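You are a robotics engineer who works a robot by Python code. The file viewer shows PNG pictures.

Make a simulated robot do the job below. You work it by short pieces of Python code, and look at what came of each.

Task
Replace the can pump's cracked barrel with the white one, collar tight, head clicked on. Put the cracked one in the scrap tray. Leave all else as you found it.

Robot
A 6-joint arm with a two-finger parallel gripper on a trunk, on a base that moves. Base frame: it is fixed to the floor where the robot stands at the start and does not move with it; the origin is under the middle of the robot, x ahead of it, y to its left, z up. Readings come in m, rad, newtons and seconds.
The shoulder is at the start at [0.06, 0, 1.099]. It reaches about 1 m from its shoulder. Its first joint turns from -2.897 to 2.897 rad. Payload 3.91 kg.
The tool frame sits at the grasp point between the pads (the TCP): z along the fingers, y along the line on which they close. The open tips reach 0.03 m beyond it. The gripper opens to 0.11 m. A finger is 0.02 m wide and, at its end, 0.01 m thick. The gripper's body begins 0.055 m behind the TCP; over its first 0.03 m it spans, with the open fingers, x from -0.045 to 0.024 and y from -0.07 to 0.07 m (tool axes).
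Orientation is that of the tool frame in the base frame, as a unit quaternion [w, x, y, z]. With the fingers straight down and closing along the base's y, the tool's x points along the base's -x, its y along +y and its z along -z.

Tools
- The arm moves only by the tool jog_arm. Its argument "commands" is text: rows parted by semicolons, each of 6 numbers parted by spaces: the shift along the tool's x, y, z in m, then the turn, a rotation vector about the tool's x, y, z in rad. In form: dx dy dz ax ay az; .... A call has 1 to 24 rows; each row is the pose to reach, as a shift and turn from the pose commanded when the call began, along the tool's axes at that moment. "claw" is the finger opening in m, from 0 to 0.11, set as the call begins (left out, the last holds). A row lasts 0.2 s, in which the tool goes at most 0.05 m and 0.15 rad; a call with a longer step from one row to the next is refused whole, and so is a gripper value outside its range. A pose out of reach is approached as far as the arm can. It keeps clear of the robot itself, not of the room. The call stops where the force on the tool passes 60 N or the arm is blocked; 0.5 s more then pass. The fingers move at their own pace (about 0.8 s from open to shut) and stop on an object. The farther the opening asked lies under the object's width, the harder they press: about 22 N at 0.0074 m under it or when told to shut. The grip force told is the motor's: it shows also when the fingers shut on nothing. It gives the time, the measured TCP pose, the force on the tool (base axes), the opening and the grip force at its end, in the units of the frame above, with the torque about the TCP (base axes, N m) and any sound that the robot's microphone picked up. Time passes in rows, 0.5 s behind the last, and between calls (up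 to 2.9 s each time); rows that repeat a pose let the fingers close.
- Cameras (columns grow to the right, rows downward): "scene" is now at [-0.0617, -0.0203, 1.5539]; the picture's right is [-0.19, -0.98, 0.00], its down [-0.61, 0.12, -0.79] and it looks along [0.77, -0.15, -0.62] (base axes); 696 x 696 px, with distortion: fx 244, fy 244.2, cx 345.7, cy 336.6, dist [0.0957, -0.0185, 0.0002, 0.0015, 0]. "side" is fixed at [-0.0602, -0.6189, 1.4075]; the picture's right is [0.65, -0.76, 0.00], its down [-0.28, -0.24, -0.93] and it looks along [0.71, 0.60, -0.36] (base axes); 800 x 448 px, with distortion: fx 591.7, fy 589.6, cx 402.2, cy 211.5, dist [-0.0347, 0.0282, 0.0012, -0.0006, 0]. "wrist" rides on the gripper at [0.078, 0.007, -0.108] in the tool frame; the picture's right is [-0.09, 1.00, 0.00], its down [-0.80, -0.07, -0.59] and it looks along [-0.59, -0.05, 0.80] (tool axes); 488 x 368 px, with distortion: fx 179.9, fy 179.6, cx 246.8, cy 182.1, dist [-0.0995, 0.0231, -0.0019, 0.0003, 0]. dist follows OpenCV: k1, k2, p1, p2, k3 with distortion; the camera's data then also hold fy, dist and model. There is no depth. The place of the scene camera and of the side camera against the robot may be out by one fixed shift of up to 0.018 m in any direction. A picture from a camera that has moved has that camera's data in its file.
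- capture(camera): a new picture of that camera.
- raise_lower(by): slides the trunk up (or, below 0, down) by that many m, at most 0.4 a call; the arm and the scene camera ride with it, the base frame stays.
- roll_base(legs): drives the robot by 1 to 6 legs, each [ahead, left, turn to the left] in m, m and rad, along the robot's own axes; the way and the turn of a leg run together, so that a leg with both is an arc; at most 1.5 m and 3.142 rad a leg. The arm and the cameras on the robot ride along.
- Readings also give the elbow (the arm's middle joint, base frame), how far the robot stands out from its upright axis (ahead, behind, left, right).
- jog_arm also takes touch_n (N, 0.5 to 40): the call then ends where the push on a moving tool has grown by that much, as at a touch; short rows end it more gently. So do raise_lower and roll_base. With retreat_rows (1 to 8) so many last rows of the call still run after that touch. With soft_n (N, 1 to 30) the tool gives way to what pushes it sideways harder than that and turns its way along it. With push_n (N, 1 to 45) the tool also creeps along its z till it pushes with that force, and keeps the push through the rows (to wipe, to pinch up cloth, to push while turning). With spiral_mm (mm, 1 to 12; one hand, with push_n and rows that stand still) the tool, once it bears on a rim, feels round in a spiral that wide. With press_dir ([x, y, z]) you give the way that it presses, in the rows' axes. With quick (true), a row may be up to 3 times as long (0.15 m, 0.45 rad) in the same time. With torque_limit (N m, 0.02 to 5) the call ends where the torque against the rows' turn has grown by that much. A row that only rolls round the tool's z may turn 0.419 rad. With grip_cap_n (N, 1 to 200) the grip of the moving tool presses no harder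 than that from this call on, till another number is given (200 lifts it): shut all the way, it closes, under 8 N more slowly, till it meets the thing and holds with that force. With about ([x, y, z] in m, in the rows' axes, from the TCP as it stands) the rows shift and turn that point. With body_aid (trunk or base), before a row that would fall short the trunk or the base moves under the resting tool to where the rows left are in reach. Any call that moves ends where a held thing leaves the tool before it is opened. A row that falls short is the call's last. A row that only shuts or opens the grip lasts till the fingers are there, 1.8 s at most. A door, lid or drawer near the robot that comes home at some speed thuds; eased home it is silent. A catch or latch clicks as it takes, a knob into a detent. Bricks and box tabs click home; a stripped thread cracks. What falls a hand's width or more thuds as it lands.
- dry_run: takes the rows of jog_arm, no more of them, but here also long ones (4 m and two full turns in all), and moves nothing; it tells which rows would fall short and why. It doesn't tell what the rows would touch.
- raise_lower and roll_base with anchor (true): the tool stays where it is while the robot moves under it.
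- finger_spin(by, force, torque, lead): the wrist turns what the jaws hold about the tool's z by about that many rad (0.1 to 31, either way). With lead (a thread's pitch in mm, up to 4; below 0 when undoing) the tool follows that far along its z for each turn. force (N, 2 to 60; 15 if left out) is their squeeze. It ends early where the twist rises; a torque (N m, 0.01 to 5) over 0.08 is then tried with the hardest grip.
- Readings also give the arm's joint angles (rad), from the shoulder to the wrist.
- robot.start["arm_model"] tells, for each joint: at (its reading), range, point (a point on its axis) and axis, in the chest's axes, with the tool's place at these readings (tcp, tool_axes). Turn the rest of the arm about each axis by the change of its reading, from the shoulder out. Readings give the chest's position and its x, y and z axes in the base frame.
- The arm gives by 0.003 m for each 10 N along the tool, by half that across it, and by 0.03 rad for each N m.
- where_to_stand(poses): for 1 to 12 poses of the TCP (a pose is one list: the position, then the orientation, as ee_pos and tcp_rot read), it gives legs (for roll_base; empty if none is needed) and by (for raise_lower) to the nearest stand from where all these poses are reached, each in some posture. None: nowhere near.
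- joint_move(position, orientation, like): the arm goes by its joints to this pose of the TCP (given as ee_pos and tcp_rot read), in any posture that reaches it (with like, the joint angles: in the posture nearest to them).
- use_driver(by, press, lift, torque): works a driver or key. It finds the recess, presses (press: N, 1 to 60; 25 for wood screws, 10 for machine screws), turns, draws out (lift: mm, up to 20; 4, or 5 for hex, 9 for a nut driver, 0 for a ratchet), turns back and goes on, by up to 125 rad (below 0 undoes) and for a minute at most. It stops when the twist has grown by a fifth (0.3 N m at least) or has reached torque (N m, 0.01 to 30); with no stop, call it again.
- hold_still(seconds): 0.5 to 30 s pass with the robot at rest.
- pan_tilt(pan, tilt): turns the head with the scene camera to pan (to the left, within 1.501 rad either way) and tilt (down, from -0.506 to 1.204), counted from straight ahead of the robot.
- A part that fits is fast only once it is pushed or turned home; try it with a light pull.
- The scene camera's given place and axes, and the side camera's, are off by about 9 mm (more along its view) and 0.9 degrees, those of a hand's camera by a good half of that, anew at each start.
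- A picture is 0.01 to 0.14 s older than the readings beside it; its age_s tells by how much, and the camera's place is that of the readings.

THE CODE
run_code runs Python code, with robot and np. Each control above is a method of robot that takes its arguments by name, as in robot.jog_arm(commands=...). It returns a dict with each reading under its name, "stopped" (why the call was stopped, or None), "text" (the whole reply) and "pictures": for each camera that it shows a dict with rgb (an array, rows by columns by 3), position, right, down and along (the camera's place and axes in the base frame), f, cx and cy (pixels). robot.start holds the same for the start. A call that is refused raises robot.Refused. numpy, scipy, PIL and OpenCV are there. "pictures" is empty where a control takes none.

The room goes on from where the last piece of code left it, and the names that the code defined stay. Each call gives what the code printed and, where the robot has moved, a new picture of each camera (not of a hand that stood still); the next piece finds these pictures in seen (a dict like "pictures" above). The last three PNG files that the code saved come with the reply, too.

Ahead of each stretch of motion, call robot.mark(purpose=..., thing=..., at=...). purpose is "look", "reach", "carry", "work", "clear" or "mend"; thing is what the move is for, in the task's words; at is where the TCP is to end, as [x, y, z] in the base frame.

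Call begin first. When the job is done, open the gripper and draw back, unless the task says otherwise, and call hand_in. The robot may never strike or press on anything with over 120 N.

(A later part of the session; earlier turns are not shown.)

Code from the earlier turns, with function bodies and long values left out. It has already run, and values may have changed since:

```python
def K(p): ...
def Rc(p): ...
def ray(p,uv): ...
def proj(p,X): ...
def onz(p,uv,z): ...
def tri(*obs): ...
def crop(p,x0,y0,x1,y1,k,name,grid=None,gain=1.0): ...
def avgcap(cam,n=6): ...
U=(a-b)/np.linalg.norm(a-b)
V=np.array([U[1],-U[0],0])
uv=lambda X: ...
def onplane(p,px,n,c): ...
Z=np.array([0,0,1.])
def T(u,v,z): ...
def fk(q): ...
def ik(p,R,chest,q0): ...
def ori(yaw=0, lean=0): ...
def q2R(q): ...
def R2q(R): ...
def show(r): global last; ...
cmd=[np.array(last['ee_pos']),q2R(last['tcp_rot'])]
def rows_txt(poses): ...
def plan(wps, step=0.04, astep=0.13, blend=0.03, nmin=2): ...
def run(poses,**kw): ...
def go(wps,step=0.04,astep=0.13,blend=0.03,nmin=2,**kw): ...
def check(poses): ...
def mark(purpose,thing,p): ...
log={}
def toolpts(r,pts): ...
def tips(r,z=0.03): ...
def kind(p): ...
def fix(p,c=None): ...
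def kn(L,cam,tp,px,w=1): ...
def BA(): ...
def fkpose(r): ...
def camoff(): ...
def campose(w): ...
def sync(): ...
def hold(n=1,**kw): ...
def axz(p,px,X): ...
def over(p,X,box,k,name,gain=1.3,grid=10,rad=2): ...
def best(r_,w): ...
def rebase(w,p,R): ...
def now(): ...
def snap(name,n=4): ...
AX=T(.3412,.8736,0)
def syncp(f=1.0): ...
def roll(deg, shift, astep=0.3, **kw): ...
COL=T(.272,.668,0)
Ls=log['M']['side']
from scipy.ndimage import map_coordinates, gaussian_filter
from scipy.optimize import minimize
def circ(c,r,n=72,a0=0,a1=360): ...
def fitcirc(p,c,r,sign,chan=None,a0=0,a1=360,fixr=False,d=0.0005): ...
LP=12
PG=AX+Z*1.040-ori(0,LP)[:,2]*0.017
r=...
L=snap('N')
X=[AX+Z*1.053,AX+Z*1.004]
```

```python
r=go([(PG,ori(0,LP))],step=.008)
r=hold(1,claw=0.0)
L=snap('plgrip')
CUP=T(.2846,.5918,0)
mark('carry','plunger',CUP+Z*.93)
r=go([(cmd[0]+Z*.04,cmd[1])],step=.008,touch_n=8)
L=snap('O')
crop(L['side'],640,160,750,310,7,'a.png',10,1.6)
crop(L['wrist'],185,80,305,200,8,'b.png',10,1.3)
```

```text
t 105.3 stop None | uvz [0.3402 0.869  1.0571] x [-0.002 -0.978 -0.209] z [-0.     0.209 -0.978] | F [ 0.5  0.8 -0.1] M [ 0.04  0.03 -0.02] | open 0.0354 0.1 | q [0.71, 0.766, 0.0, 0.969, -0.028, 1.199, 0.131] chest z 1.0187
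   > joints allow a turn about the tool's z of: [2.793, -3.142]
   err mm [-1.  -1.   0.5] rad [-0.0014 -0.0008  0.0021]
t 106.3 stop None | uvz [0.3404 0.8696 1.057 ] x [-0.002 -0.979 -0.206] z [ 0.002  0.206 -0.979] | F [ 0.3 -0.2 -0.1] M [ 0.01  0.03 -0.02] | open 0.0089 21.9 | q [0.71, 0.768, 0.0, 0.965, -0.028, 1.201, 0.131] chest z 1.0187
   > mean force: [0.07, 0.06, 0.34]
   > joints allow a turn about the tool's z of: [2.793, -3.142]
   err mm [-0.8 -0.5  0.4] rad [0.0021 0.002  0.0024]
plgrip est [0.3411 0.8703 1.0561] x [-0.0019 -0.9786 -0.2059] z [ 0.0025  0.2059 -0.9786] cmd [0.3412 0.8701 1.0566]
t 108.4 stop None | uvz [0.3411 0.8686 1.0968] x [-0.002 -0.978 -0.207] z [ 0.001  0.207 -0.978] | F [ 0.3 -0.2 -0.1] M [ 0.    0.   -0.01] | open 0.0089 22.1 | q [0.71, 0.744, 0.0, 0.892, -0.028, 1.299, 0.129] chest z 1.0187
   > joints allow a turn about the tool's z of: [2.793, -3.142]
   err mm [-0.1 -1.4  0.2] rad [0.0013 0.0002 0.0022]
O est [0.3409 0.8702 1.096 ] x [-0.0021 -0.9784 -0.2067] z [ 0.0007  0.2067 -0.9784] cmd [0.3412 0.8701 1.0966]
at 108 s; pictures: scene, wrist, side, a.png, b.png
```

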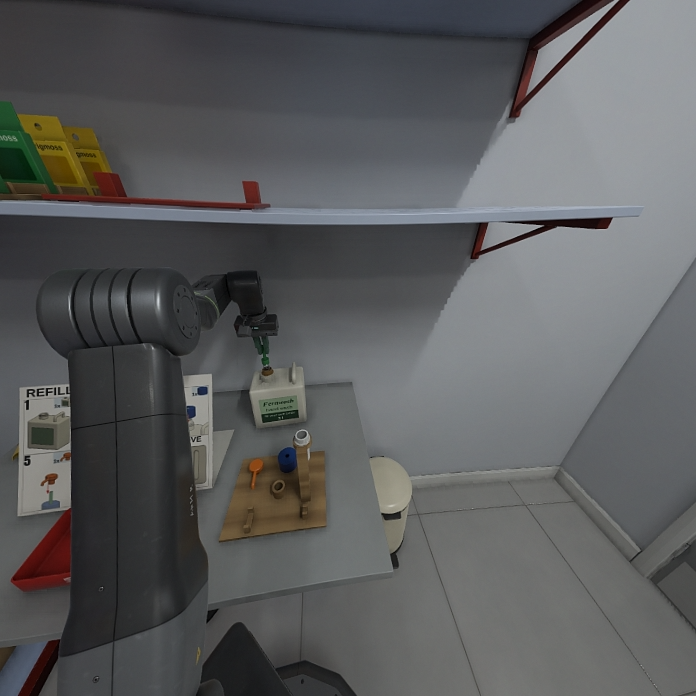

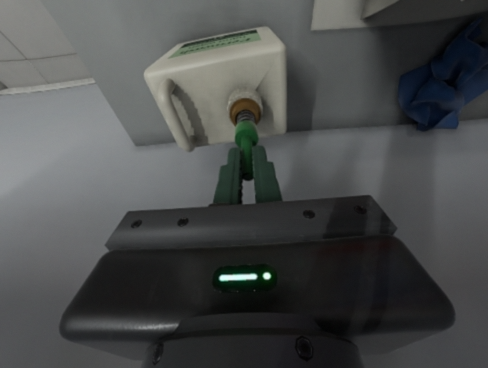

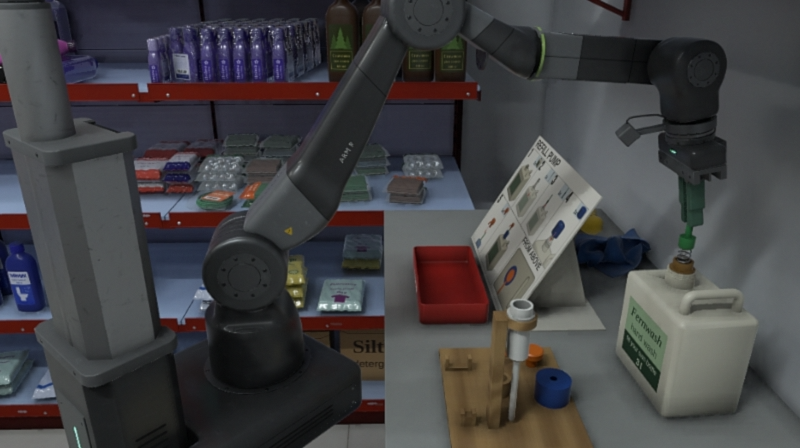

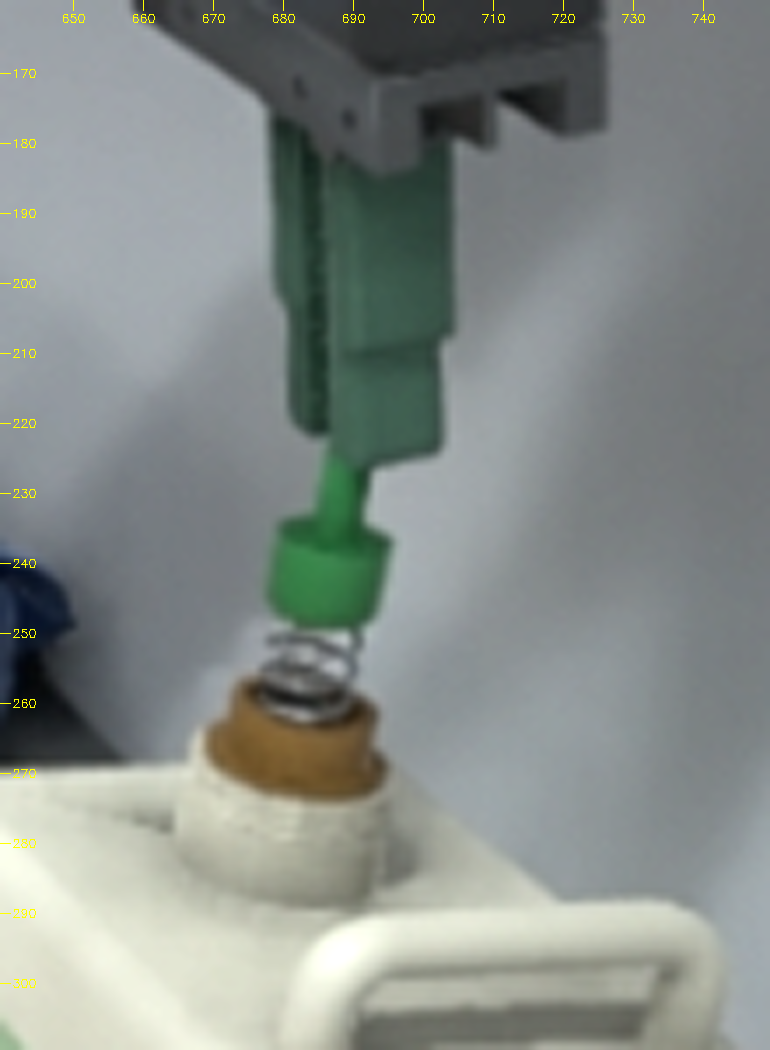

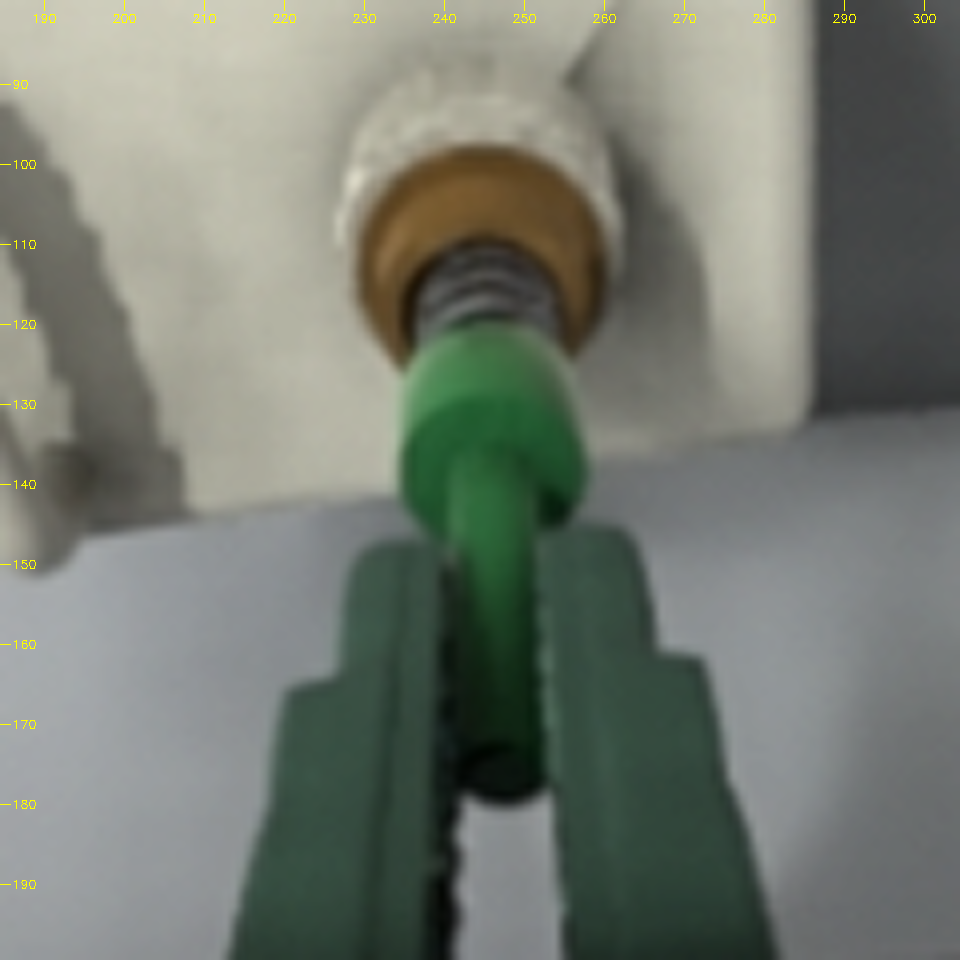

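```python
r=go([(cmd[0]+Z*.05,cmd[1])],step=.015)
L=snap('P')
over(fix(L['side']),[AX+Z*z_ for z_ in (1.094,1.06,1.02)],(650,170,730,290),9,'a.png',1.6,10)
over(fix(L['wrist']),[AX+Z*z_ for z_ in (1.094,1.06,1.02)],(205,75,285,185),9,'b.png',1.3,10)
```

```text
t 110.1 stop None | uvz [0.3421 0.8713 1.1456] x [-0.002 -0.979 -0.205] z [-0.     0.205 -0.979] | F [ 0.7  0.2 -0.4] M [0.01 0.01 0.01] | open 0.0089 21.9 | q [0.71, 0.728, 0.0, 0.78, -0.026, 1.426, 0.124] chest z 1.0187
   > joints allow a turn about the tool's z of: [2.793, -3.142]
   err mm [ 0.9  1.3 -1. ] rad [ 0.0031 -0.0006  0.0021]
P est [0.342  0.8711 1.1456] x [-0.0022 -0.9788 -0.2049] z [-0.0001  0.2049 -0.9788] cmd [0.3412 0.8701 1.1466]
at 110 s; pictures: scene, wrist, side, a.png, b.png
```

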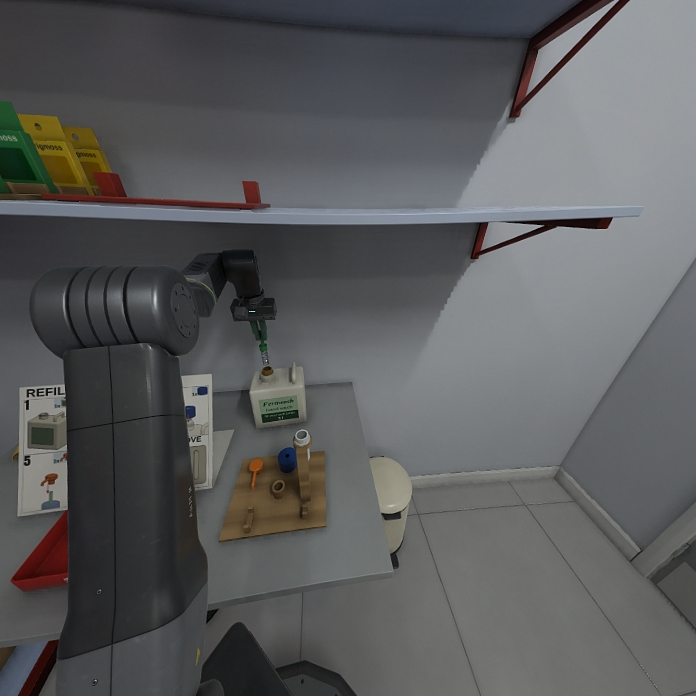

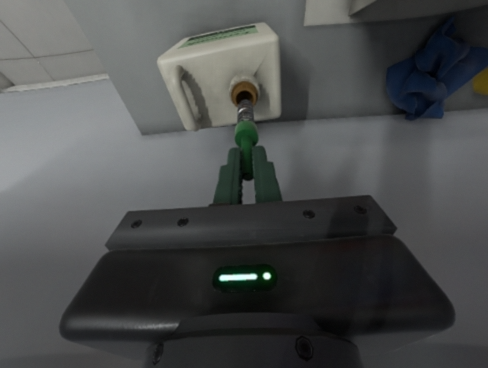

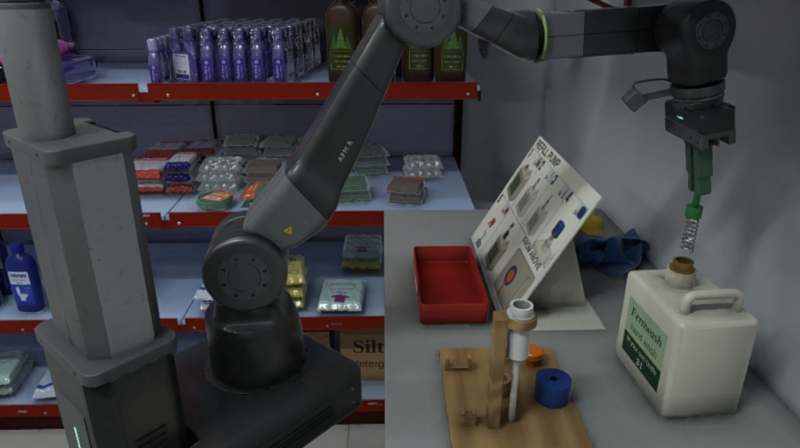

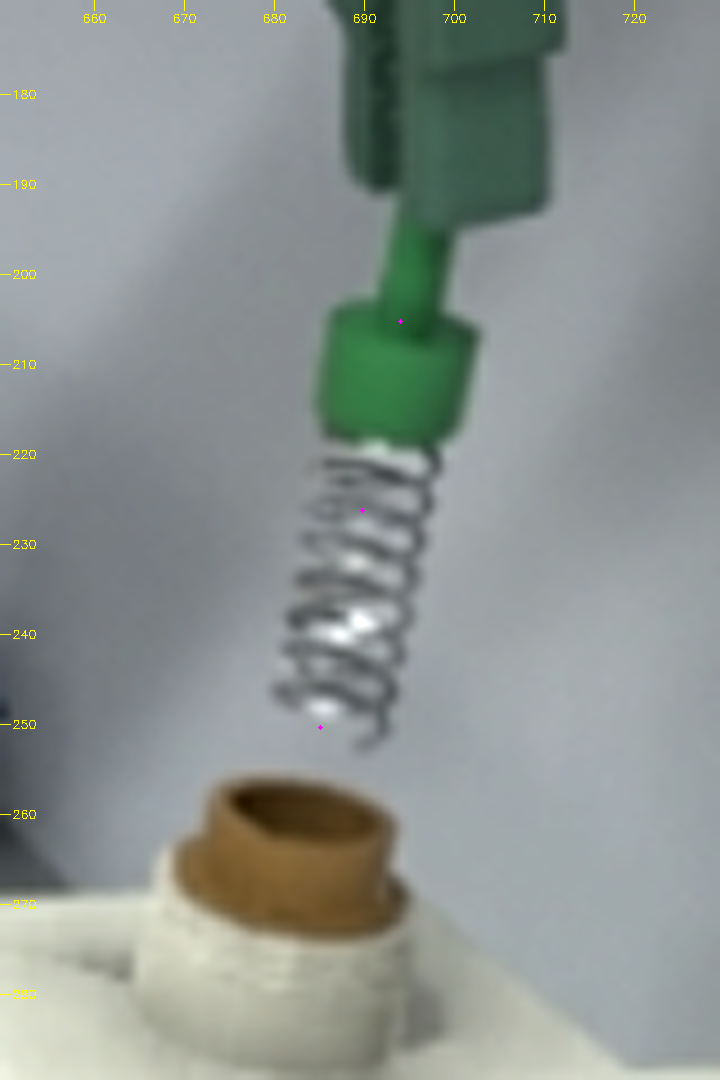

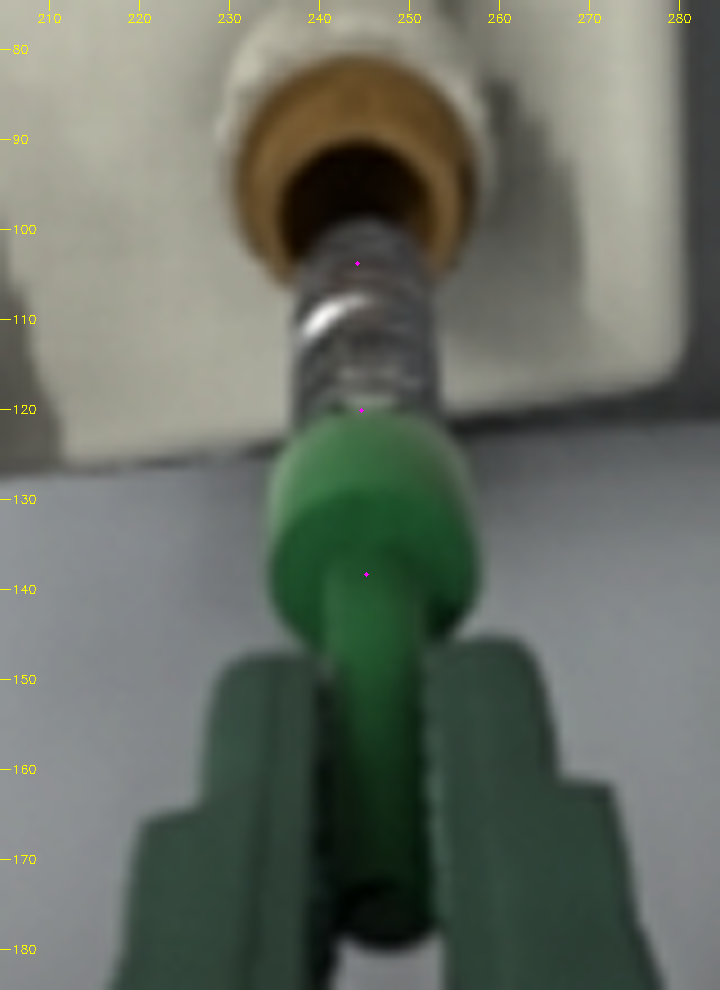

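```python
def totool(L,X): return L['R'].T@(X-L['p'])
Xs,e=tri((fix(L['side']),(686.2,249.8)),(fix(L['wrist']),(244.8,105.3)));print(uv(Xs),e)
Xp,e=tri((fix(L['side']),(694.7,205.3)),(fix(L['wrist']),(246.1,138.8)));print(uv(Xp),e)
SPR=totool(L,Xs);PIS=totool(L,Xp);print(SPR,PIS)
Rp=ori(-90,LP)
tgt=CUP+Z*.840-Rp@SPR
ps=plan([(T(.335,.76,1.148),ori(-32,LP)),(T(.30,.62,1.10),ori(-84,LP)),(tgt+Z*.07,Rp),(tgt,Rp)],step=.035);print(len(ps));check(ps[::3]+ps[-1:])
mark('carry','plunger',tgt-Z*.033)
r=run(ps)
L=snap('Q')
X=np.r_[toolpts(L['r'],[SPR,PIS]),circ(CUP+Z*.833,.01,12)]
over(fix(L['side']),X,(460,290,560,410),8,'a.png',1.6,10)
over(fix(L['wrist']),X,(205,65,285,175),9,'b.png',1.3,10)
over(fix(L['scene']),X,(245,430,315,510),12,'c.png',1.3,10)
```

```text
[0.3418 0.8754 1.0206] [0.0001, 0.0001]
[0.3419 0.875  1.0934] [0.0002, 0.0002]
[ 0.0214 -0.0002  0.1232] [ 0.0069 -0.0001  0.0519]
18
[0.341 0.861 1.147] [ 0.71  0.7   0.    0.83 -0.04  1.41  0.18] 0.0 el [0.361 0.452 1.38 ] wr [0.343 0.819 1.347]
[0.337 0.793 1.148] [ 0.67  0.54  0.    1.09 -0.11  1.33  0.57] 0.0 el [0.359 0.391 1.413] wr [0.353 0.753 1.348]
[0.327 0.728 1.137] [ 0.65  0.42  0.    1.31 -0.18  1.3   0.99] 0.0 el [0.354 0.342 1.432] wr [0.357 0.698 1.338]
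[0.313 0.671 1.118] [ 0.64  0.33  0.    1.48 -0.21  1.28  1.38] 0.0 el [0.348 0.307 1.441] wr [0.351 0.653 1.318]
[0.298 0.617 1.088] [ 0.65  0.27  0.    1.65 -0.22  1.25  1.73] 0.0 el [0.342 0.281 1.447] wr [0.341 0.613 1.289]
[0.289 0.592 0.997] [ 0.66  0.36  0.    1.85 -0.25  0.98  1.89] 0.0 el [0.348 0.317 1.439] wr [0.332 0.592 1.197]
[0.289 0.592 0.965] [ 0.66  0.42  0.    1.89 -0.27  0.89  1.92] 0.0 el [0.352 0.341 1.432] wr [0.332 0.592 1.165]
every row is in reach
t 114.1 stop None | uvz [0.2887 0.5896 0.9657] x [ 0.978  0.006 -0.207] z [-0.207  0.001 -0.978] | F [0.1 0.3 0.2] M [ 0.03 -0.01 -0.01] | open 0.0089 22.0 | q [0.667, 0.415, 0.0, 1.894, -0.269, 0.885, 1.922] chest z 1.0187
   > joints allow a turn about the tool's z of: [1.047, -4.887]
   err mm [-0.6 -2.4  0.7] rad [-0.0019  0.0006 -0.0056]
Q est [0.2877 0.5906 0.9656] x [ 0.9783  0.0059 -0.2073] z [-0.2073  0.0007 -0.9783] cmd [0.2893 0.592  0.965 ]
at 114 s; pictures: scene, wrist, side, a.png, b.png, c.png
```

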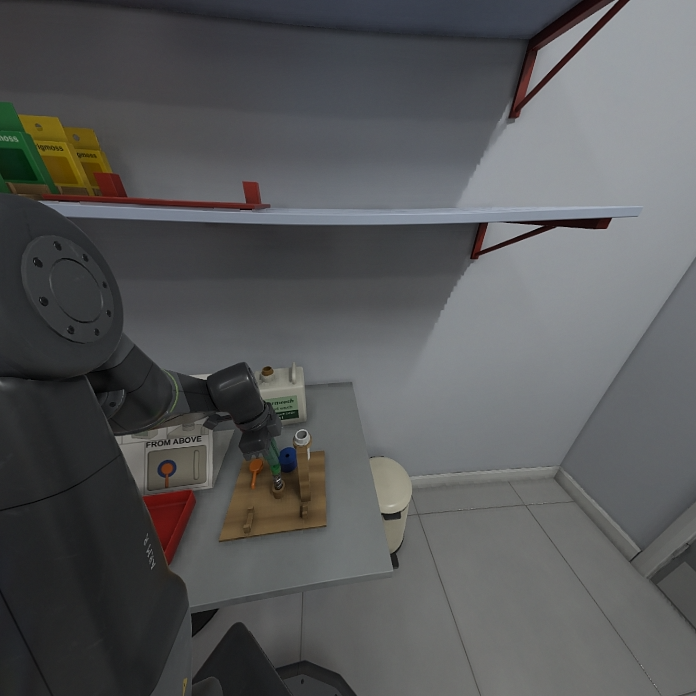

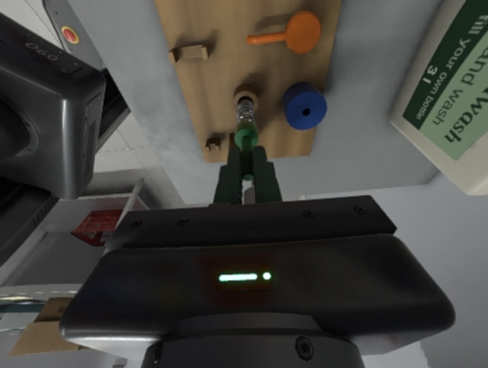

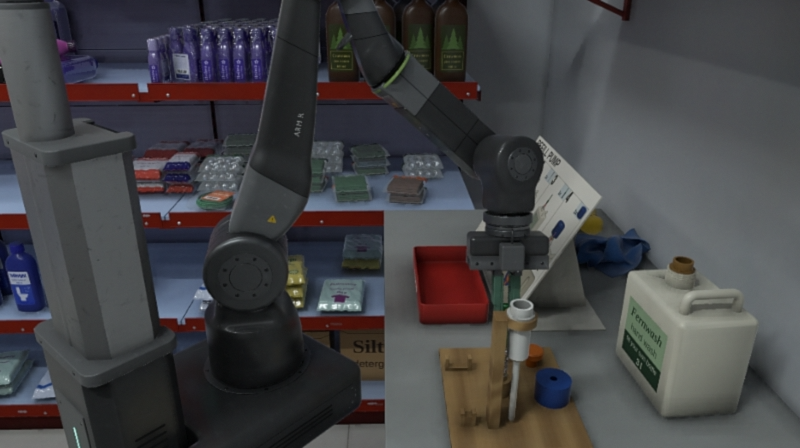

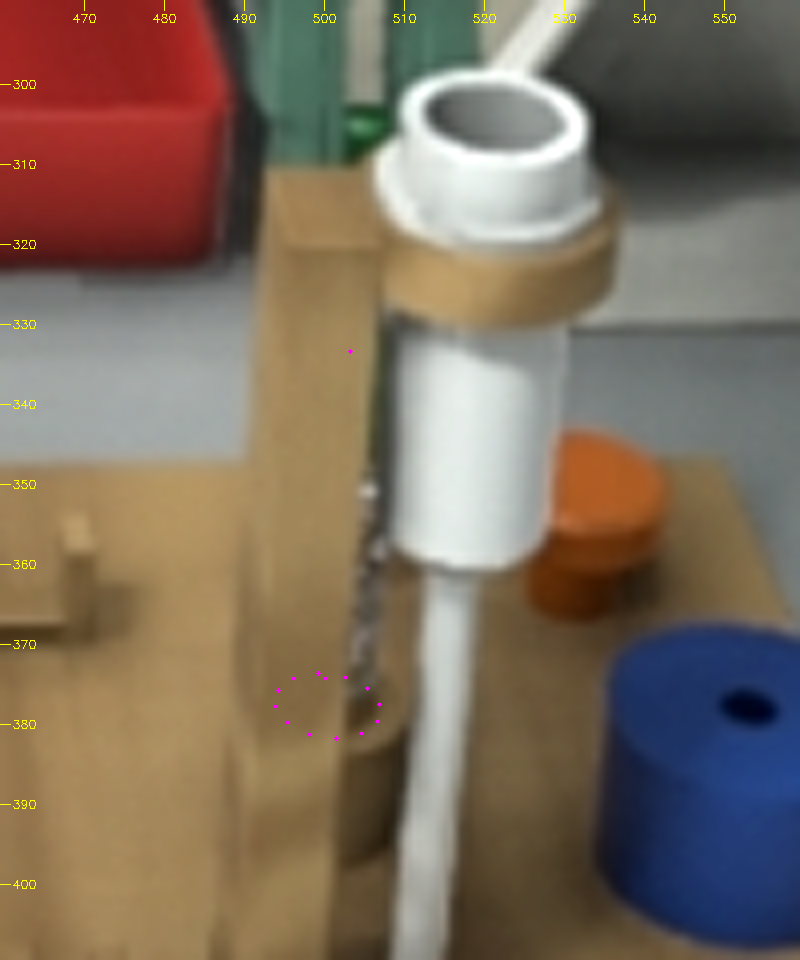

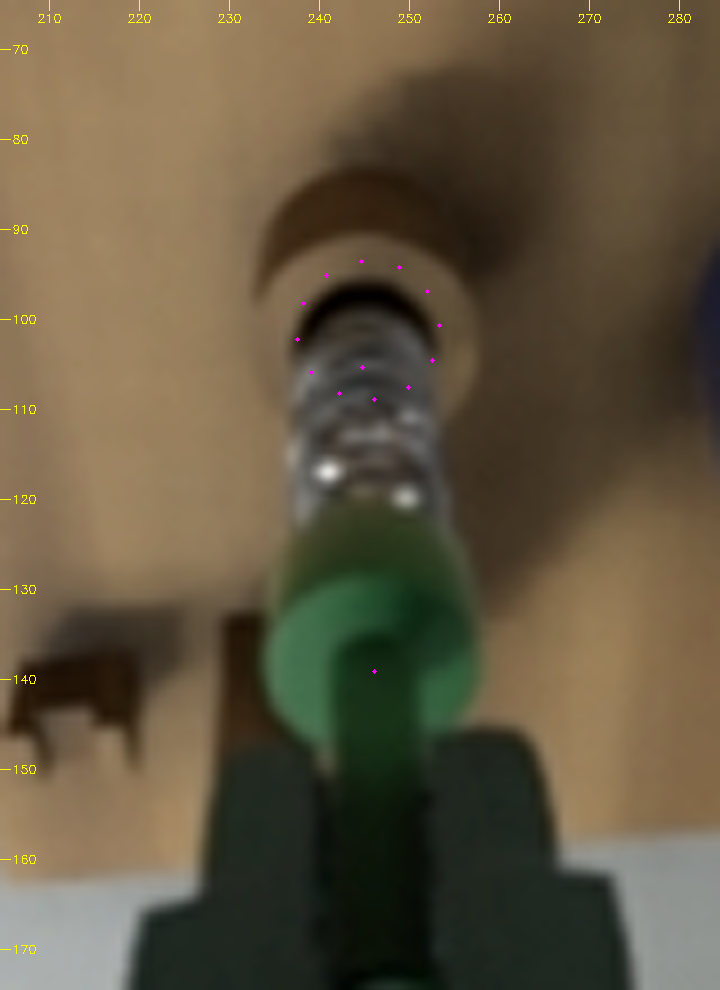

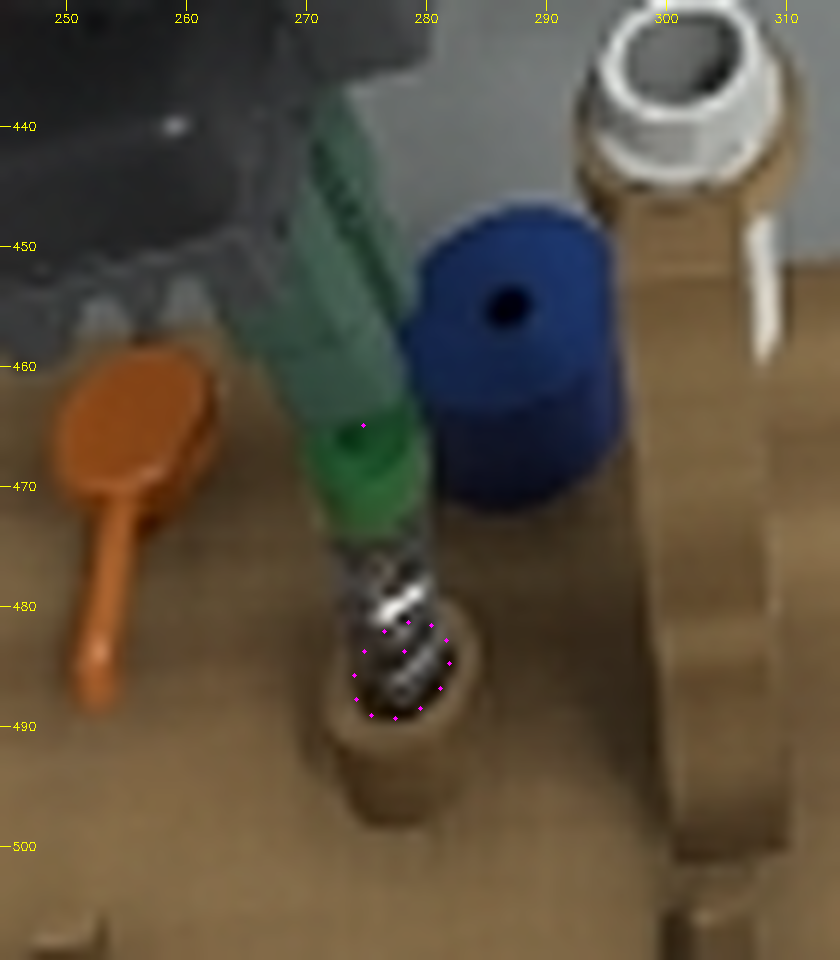

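```python
p0=cmd[0]+T(.0003,.0006,-.003);tg=p0-Z*.033
r=go([(p0,cmd[1]),(tg,cmd[1])],step=.004,blend=.002,touch_n=2.5)
L=snap('Q2')
X=np.r_[toolpts(L['r'],[SPR,PIS]),circ(CUP+Z*.833,.01,12)];print(uv(X[0]))
over(fix(L['side']),X,(460,290,560,410),8,'a.png',1.6,10)
over(fix(L['wrist']),X,(205,65,285,175),9,'b.png',1.3,10)
over(fix(L['scene']),X,(245,430,315,510),12,'c.png',1.3,10)
```

```text
t 115.4 stop stopped in row 4: the force on the tool changed by as much as was asked; the commanded pose now lies on the row's line, as far along as the tool got | uvz [0.289  0.5911 0.9599] x [ 0.978  0.002 -0.209] z [-0.209  0.    -0.978] | F [-0.3 -0.4  0.1] M [ 0.03 -0.    0.  ] | open 0.0089 21.9 | q [0.667, 0.429, 0.0, 1.895, -0.271, 0.871, 1.925] chest z 1.0187
   > joints allow a turn about the tool's z of: [1.047, -4.887]
   > stopped in row 4: the force on the tool changed by as much as was asked; the commanded pose now lies on the row's line, as far along as the tool got
Q2 est [0.2879 0.5922 0.9603] x [ 0.9779  0.0021 -0.209 ] z [-0.209   0.0004 -0.9779] cmd [0.2879 0.5922 0.9603]
[0.283  0.5921 0.8353]
at 115 s; pictures: scene, wrist, side, a.png, b.png, c.png
```

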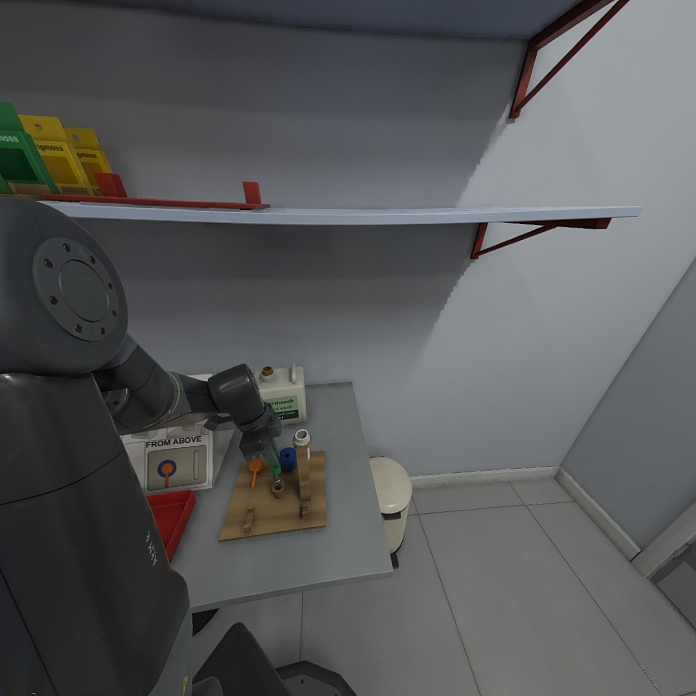

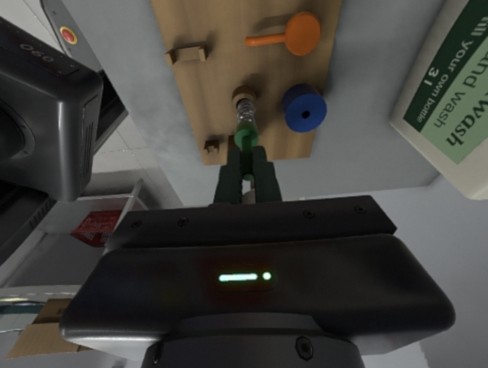

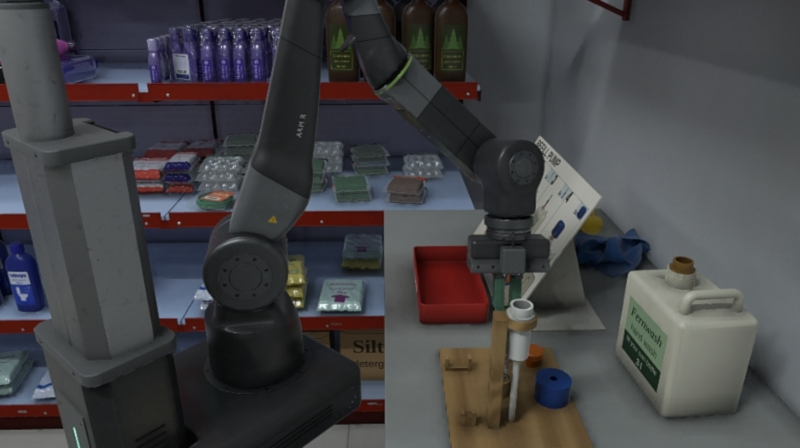

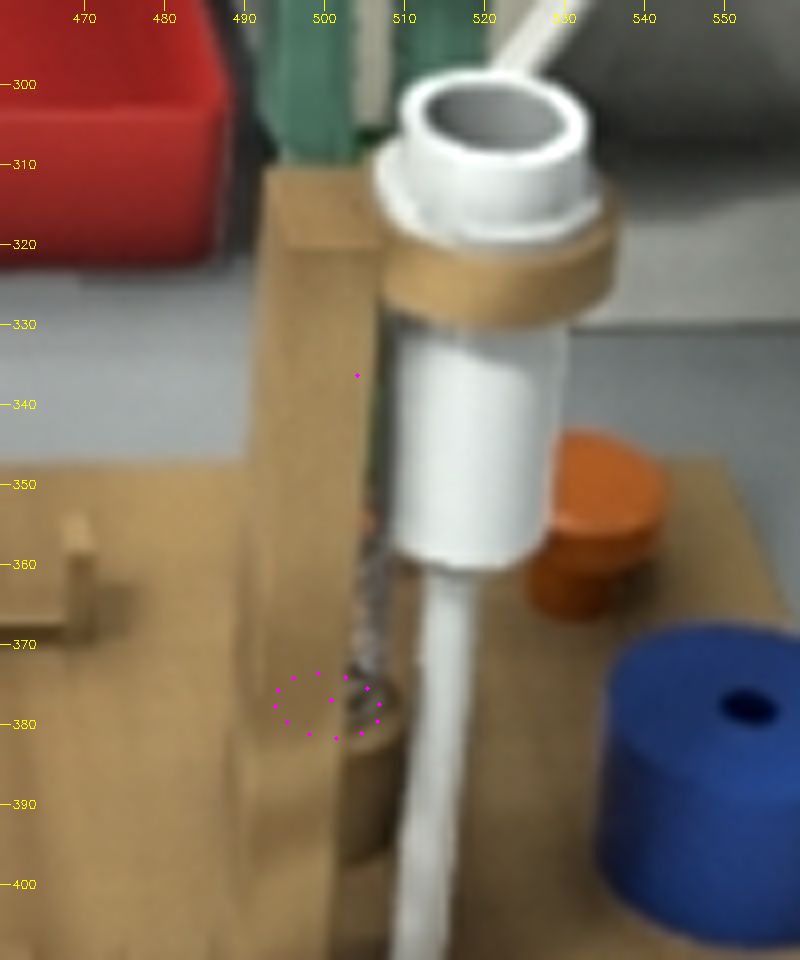

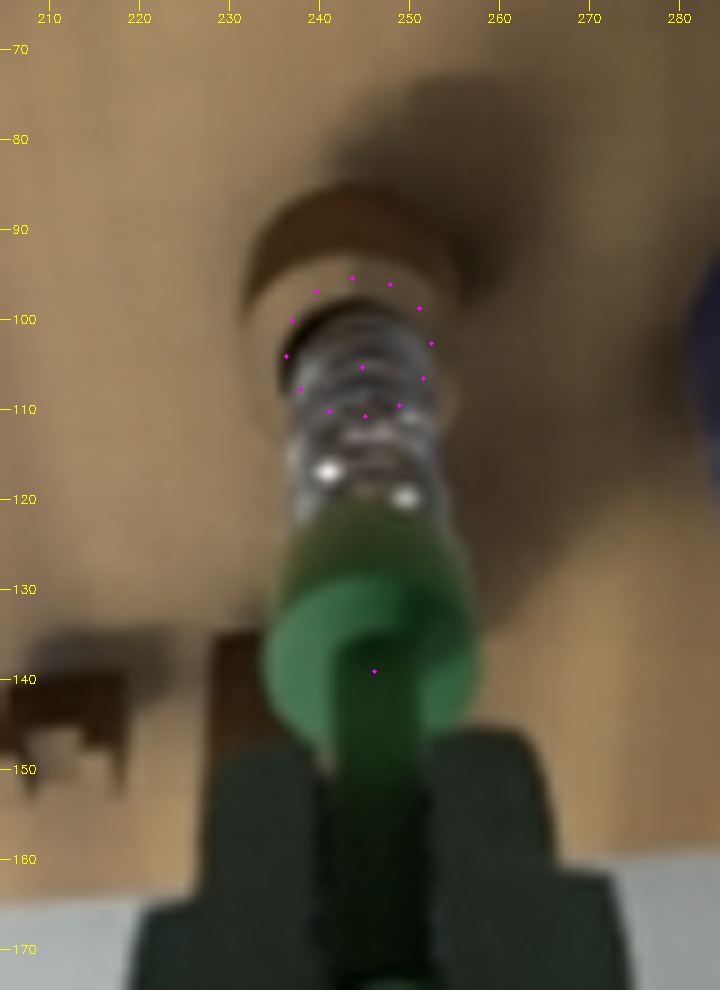

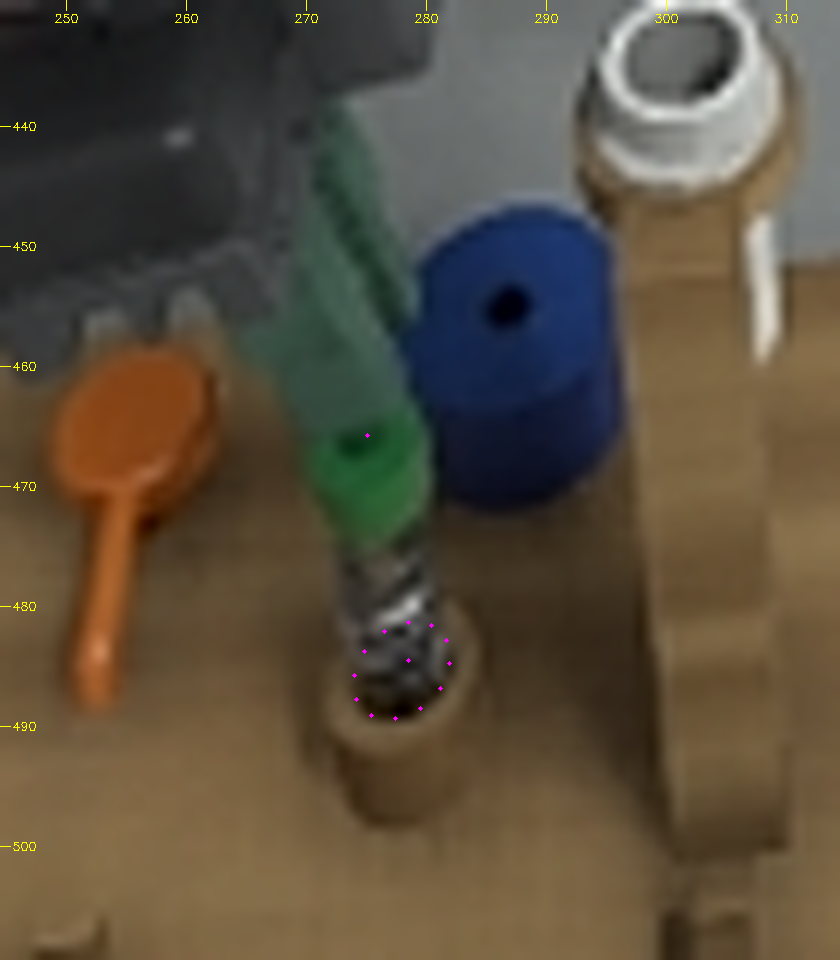

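```python
p0=cmd[0]+T(.0002,-.0013,.0003);tg=p0-Z*.032
r=run([(p0,cmd[1])]+[(p0-Z*d,cmd[1]) for d in (0.0005,.002,.004,.007,.011,.015,.019,.023,.026,.028,.030,.032)],touch_n=2.5)
L=snap('Q3')
X=np.r_[toolpts(L['r'],[SPR,PIS]),circ(CUP+Z*.833,.01,12)];print(uv(X[0]))
over(fix(L['side']),X,(460,290,560,410),8,'a.png',1.6,10)
over(fix(L['wrist']),X,(205,65,285,175),9,'b.png',1.3,10)
over(fix(L['scene']),X,(245,430,315,510),12,'c.png',1.3,10)
```

```text
t 118.3 stop stopped in row 12: the force on the tool changed by as much as was asked; the commanded pose now lies on the row's line, as far along as the tool got | uvz [0.2886 0.5897 0.9339] x [ 0.979  0.009 -0.205] z [-0.205  0.001 -0.979] | F [-0.3  0.  -0.5] M [0.01 0.01 0.01] | open 0.0089 21.9 | q [0.667, 0.482, 0.0, 1.927, -0.293, 0.789, 1.958] chest z 1.0187
   > joints allow a turn about the tool's z of: [1.047, -4.887]
   > stopped in row 12: the force on the tool changed by as much as was asked; the commanded pose now lies on the row's line, as far along as the tool got
Q3 est [0.2882 0.591  0.9339] x [ 0.9787  0.0086 -0.2054] z [-0.2054  0.0012 -0.9787] cmd [0.2882 0.591  0.9339]
[0.2838 0.5911 0.809 ]
at 118 s; pictures: scene, wrist, side, a.png, b.png, c.png
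```

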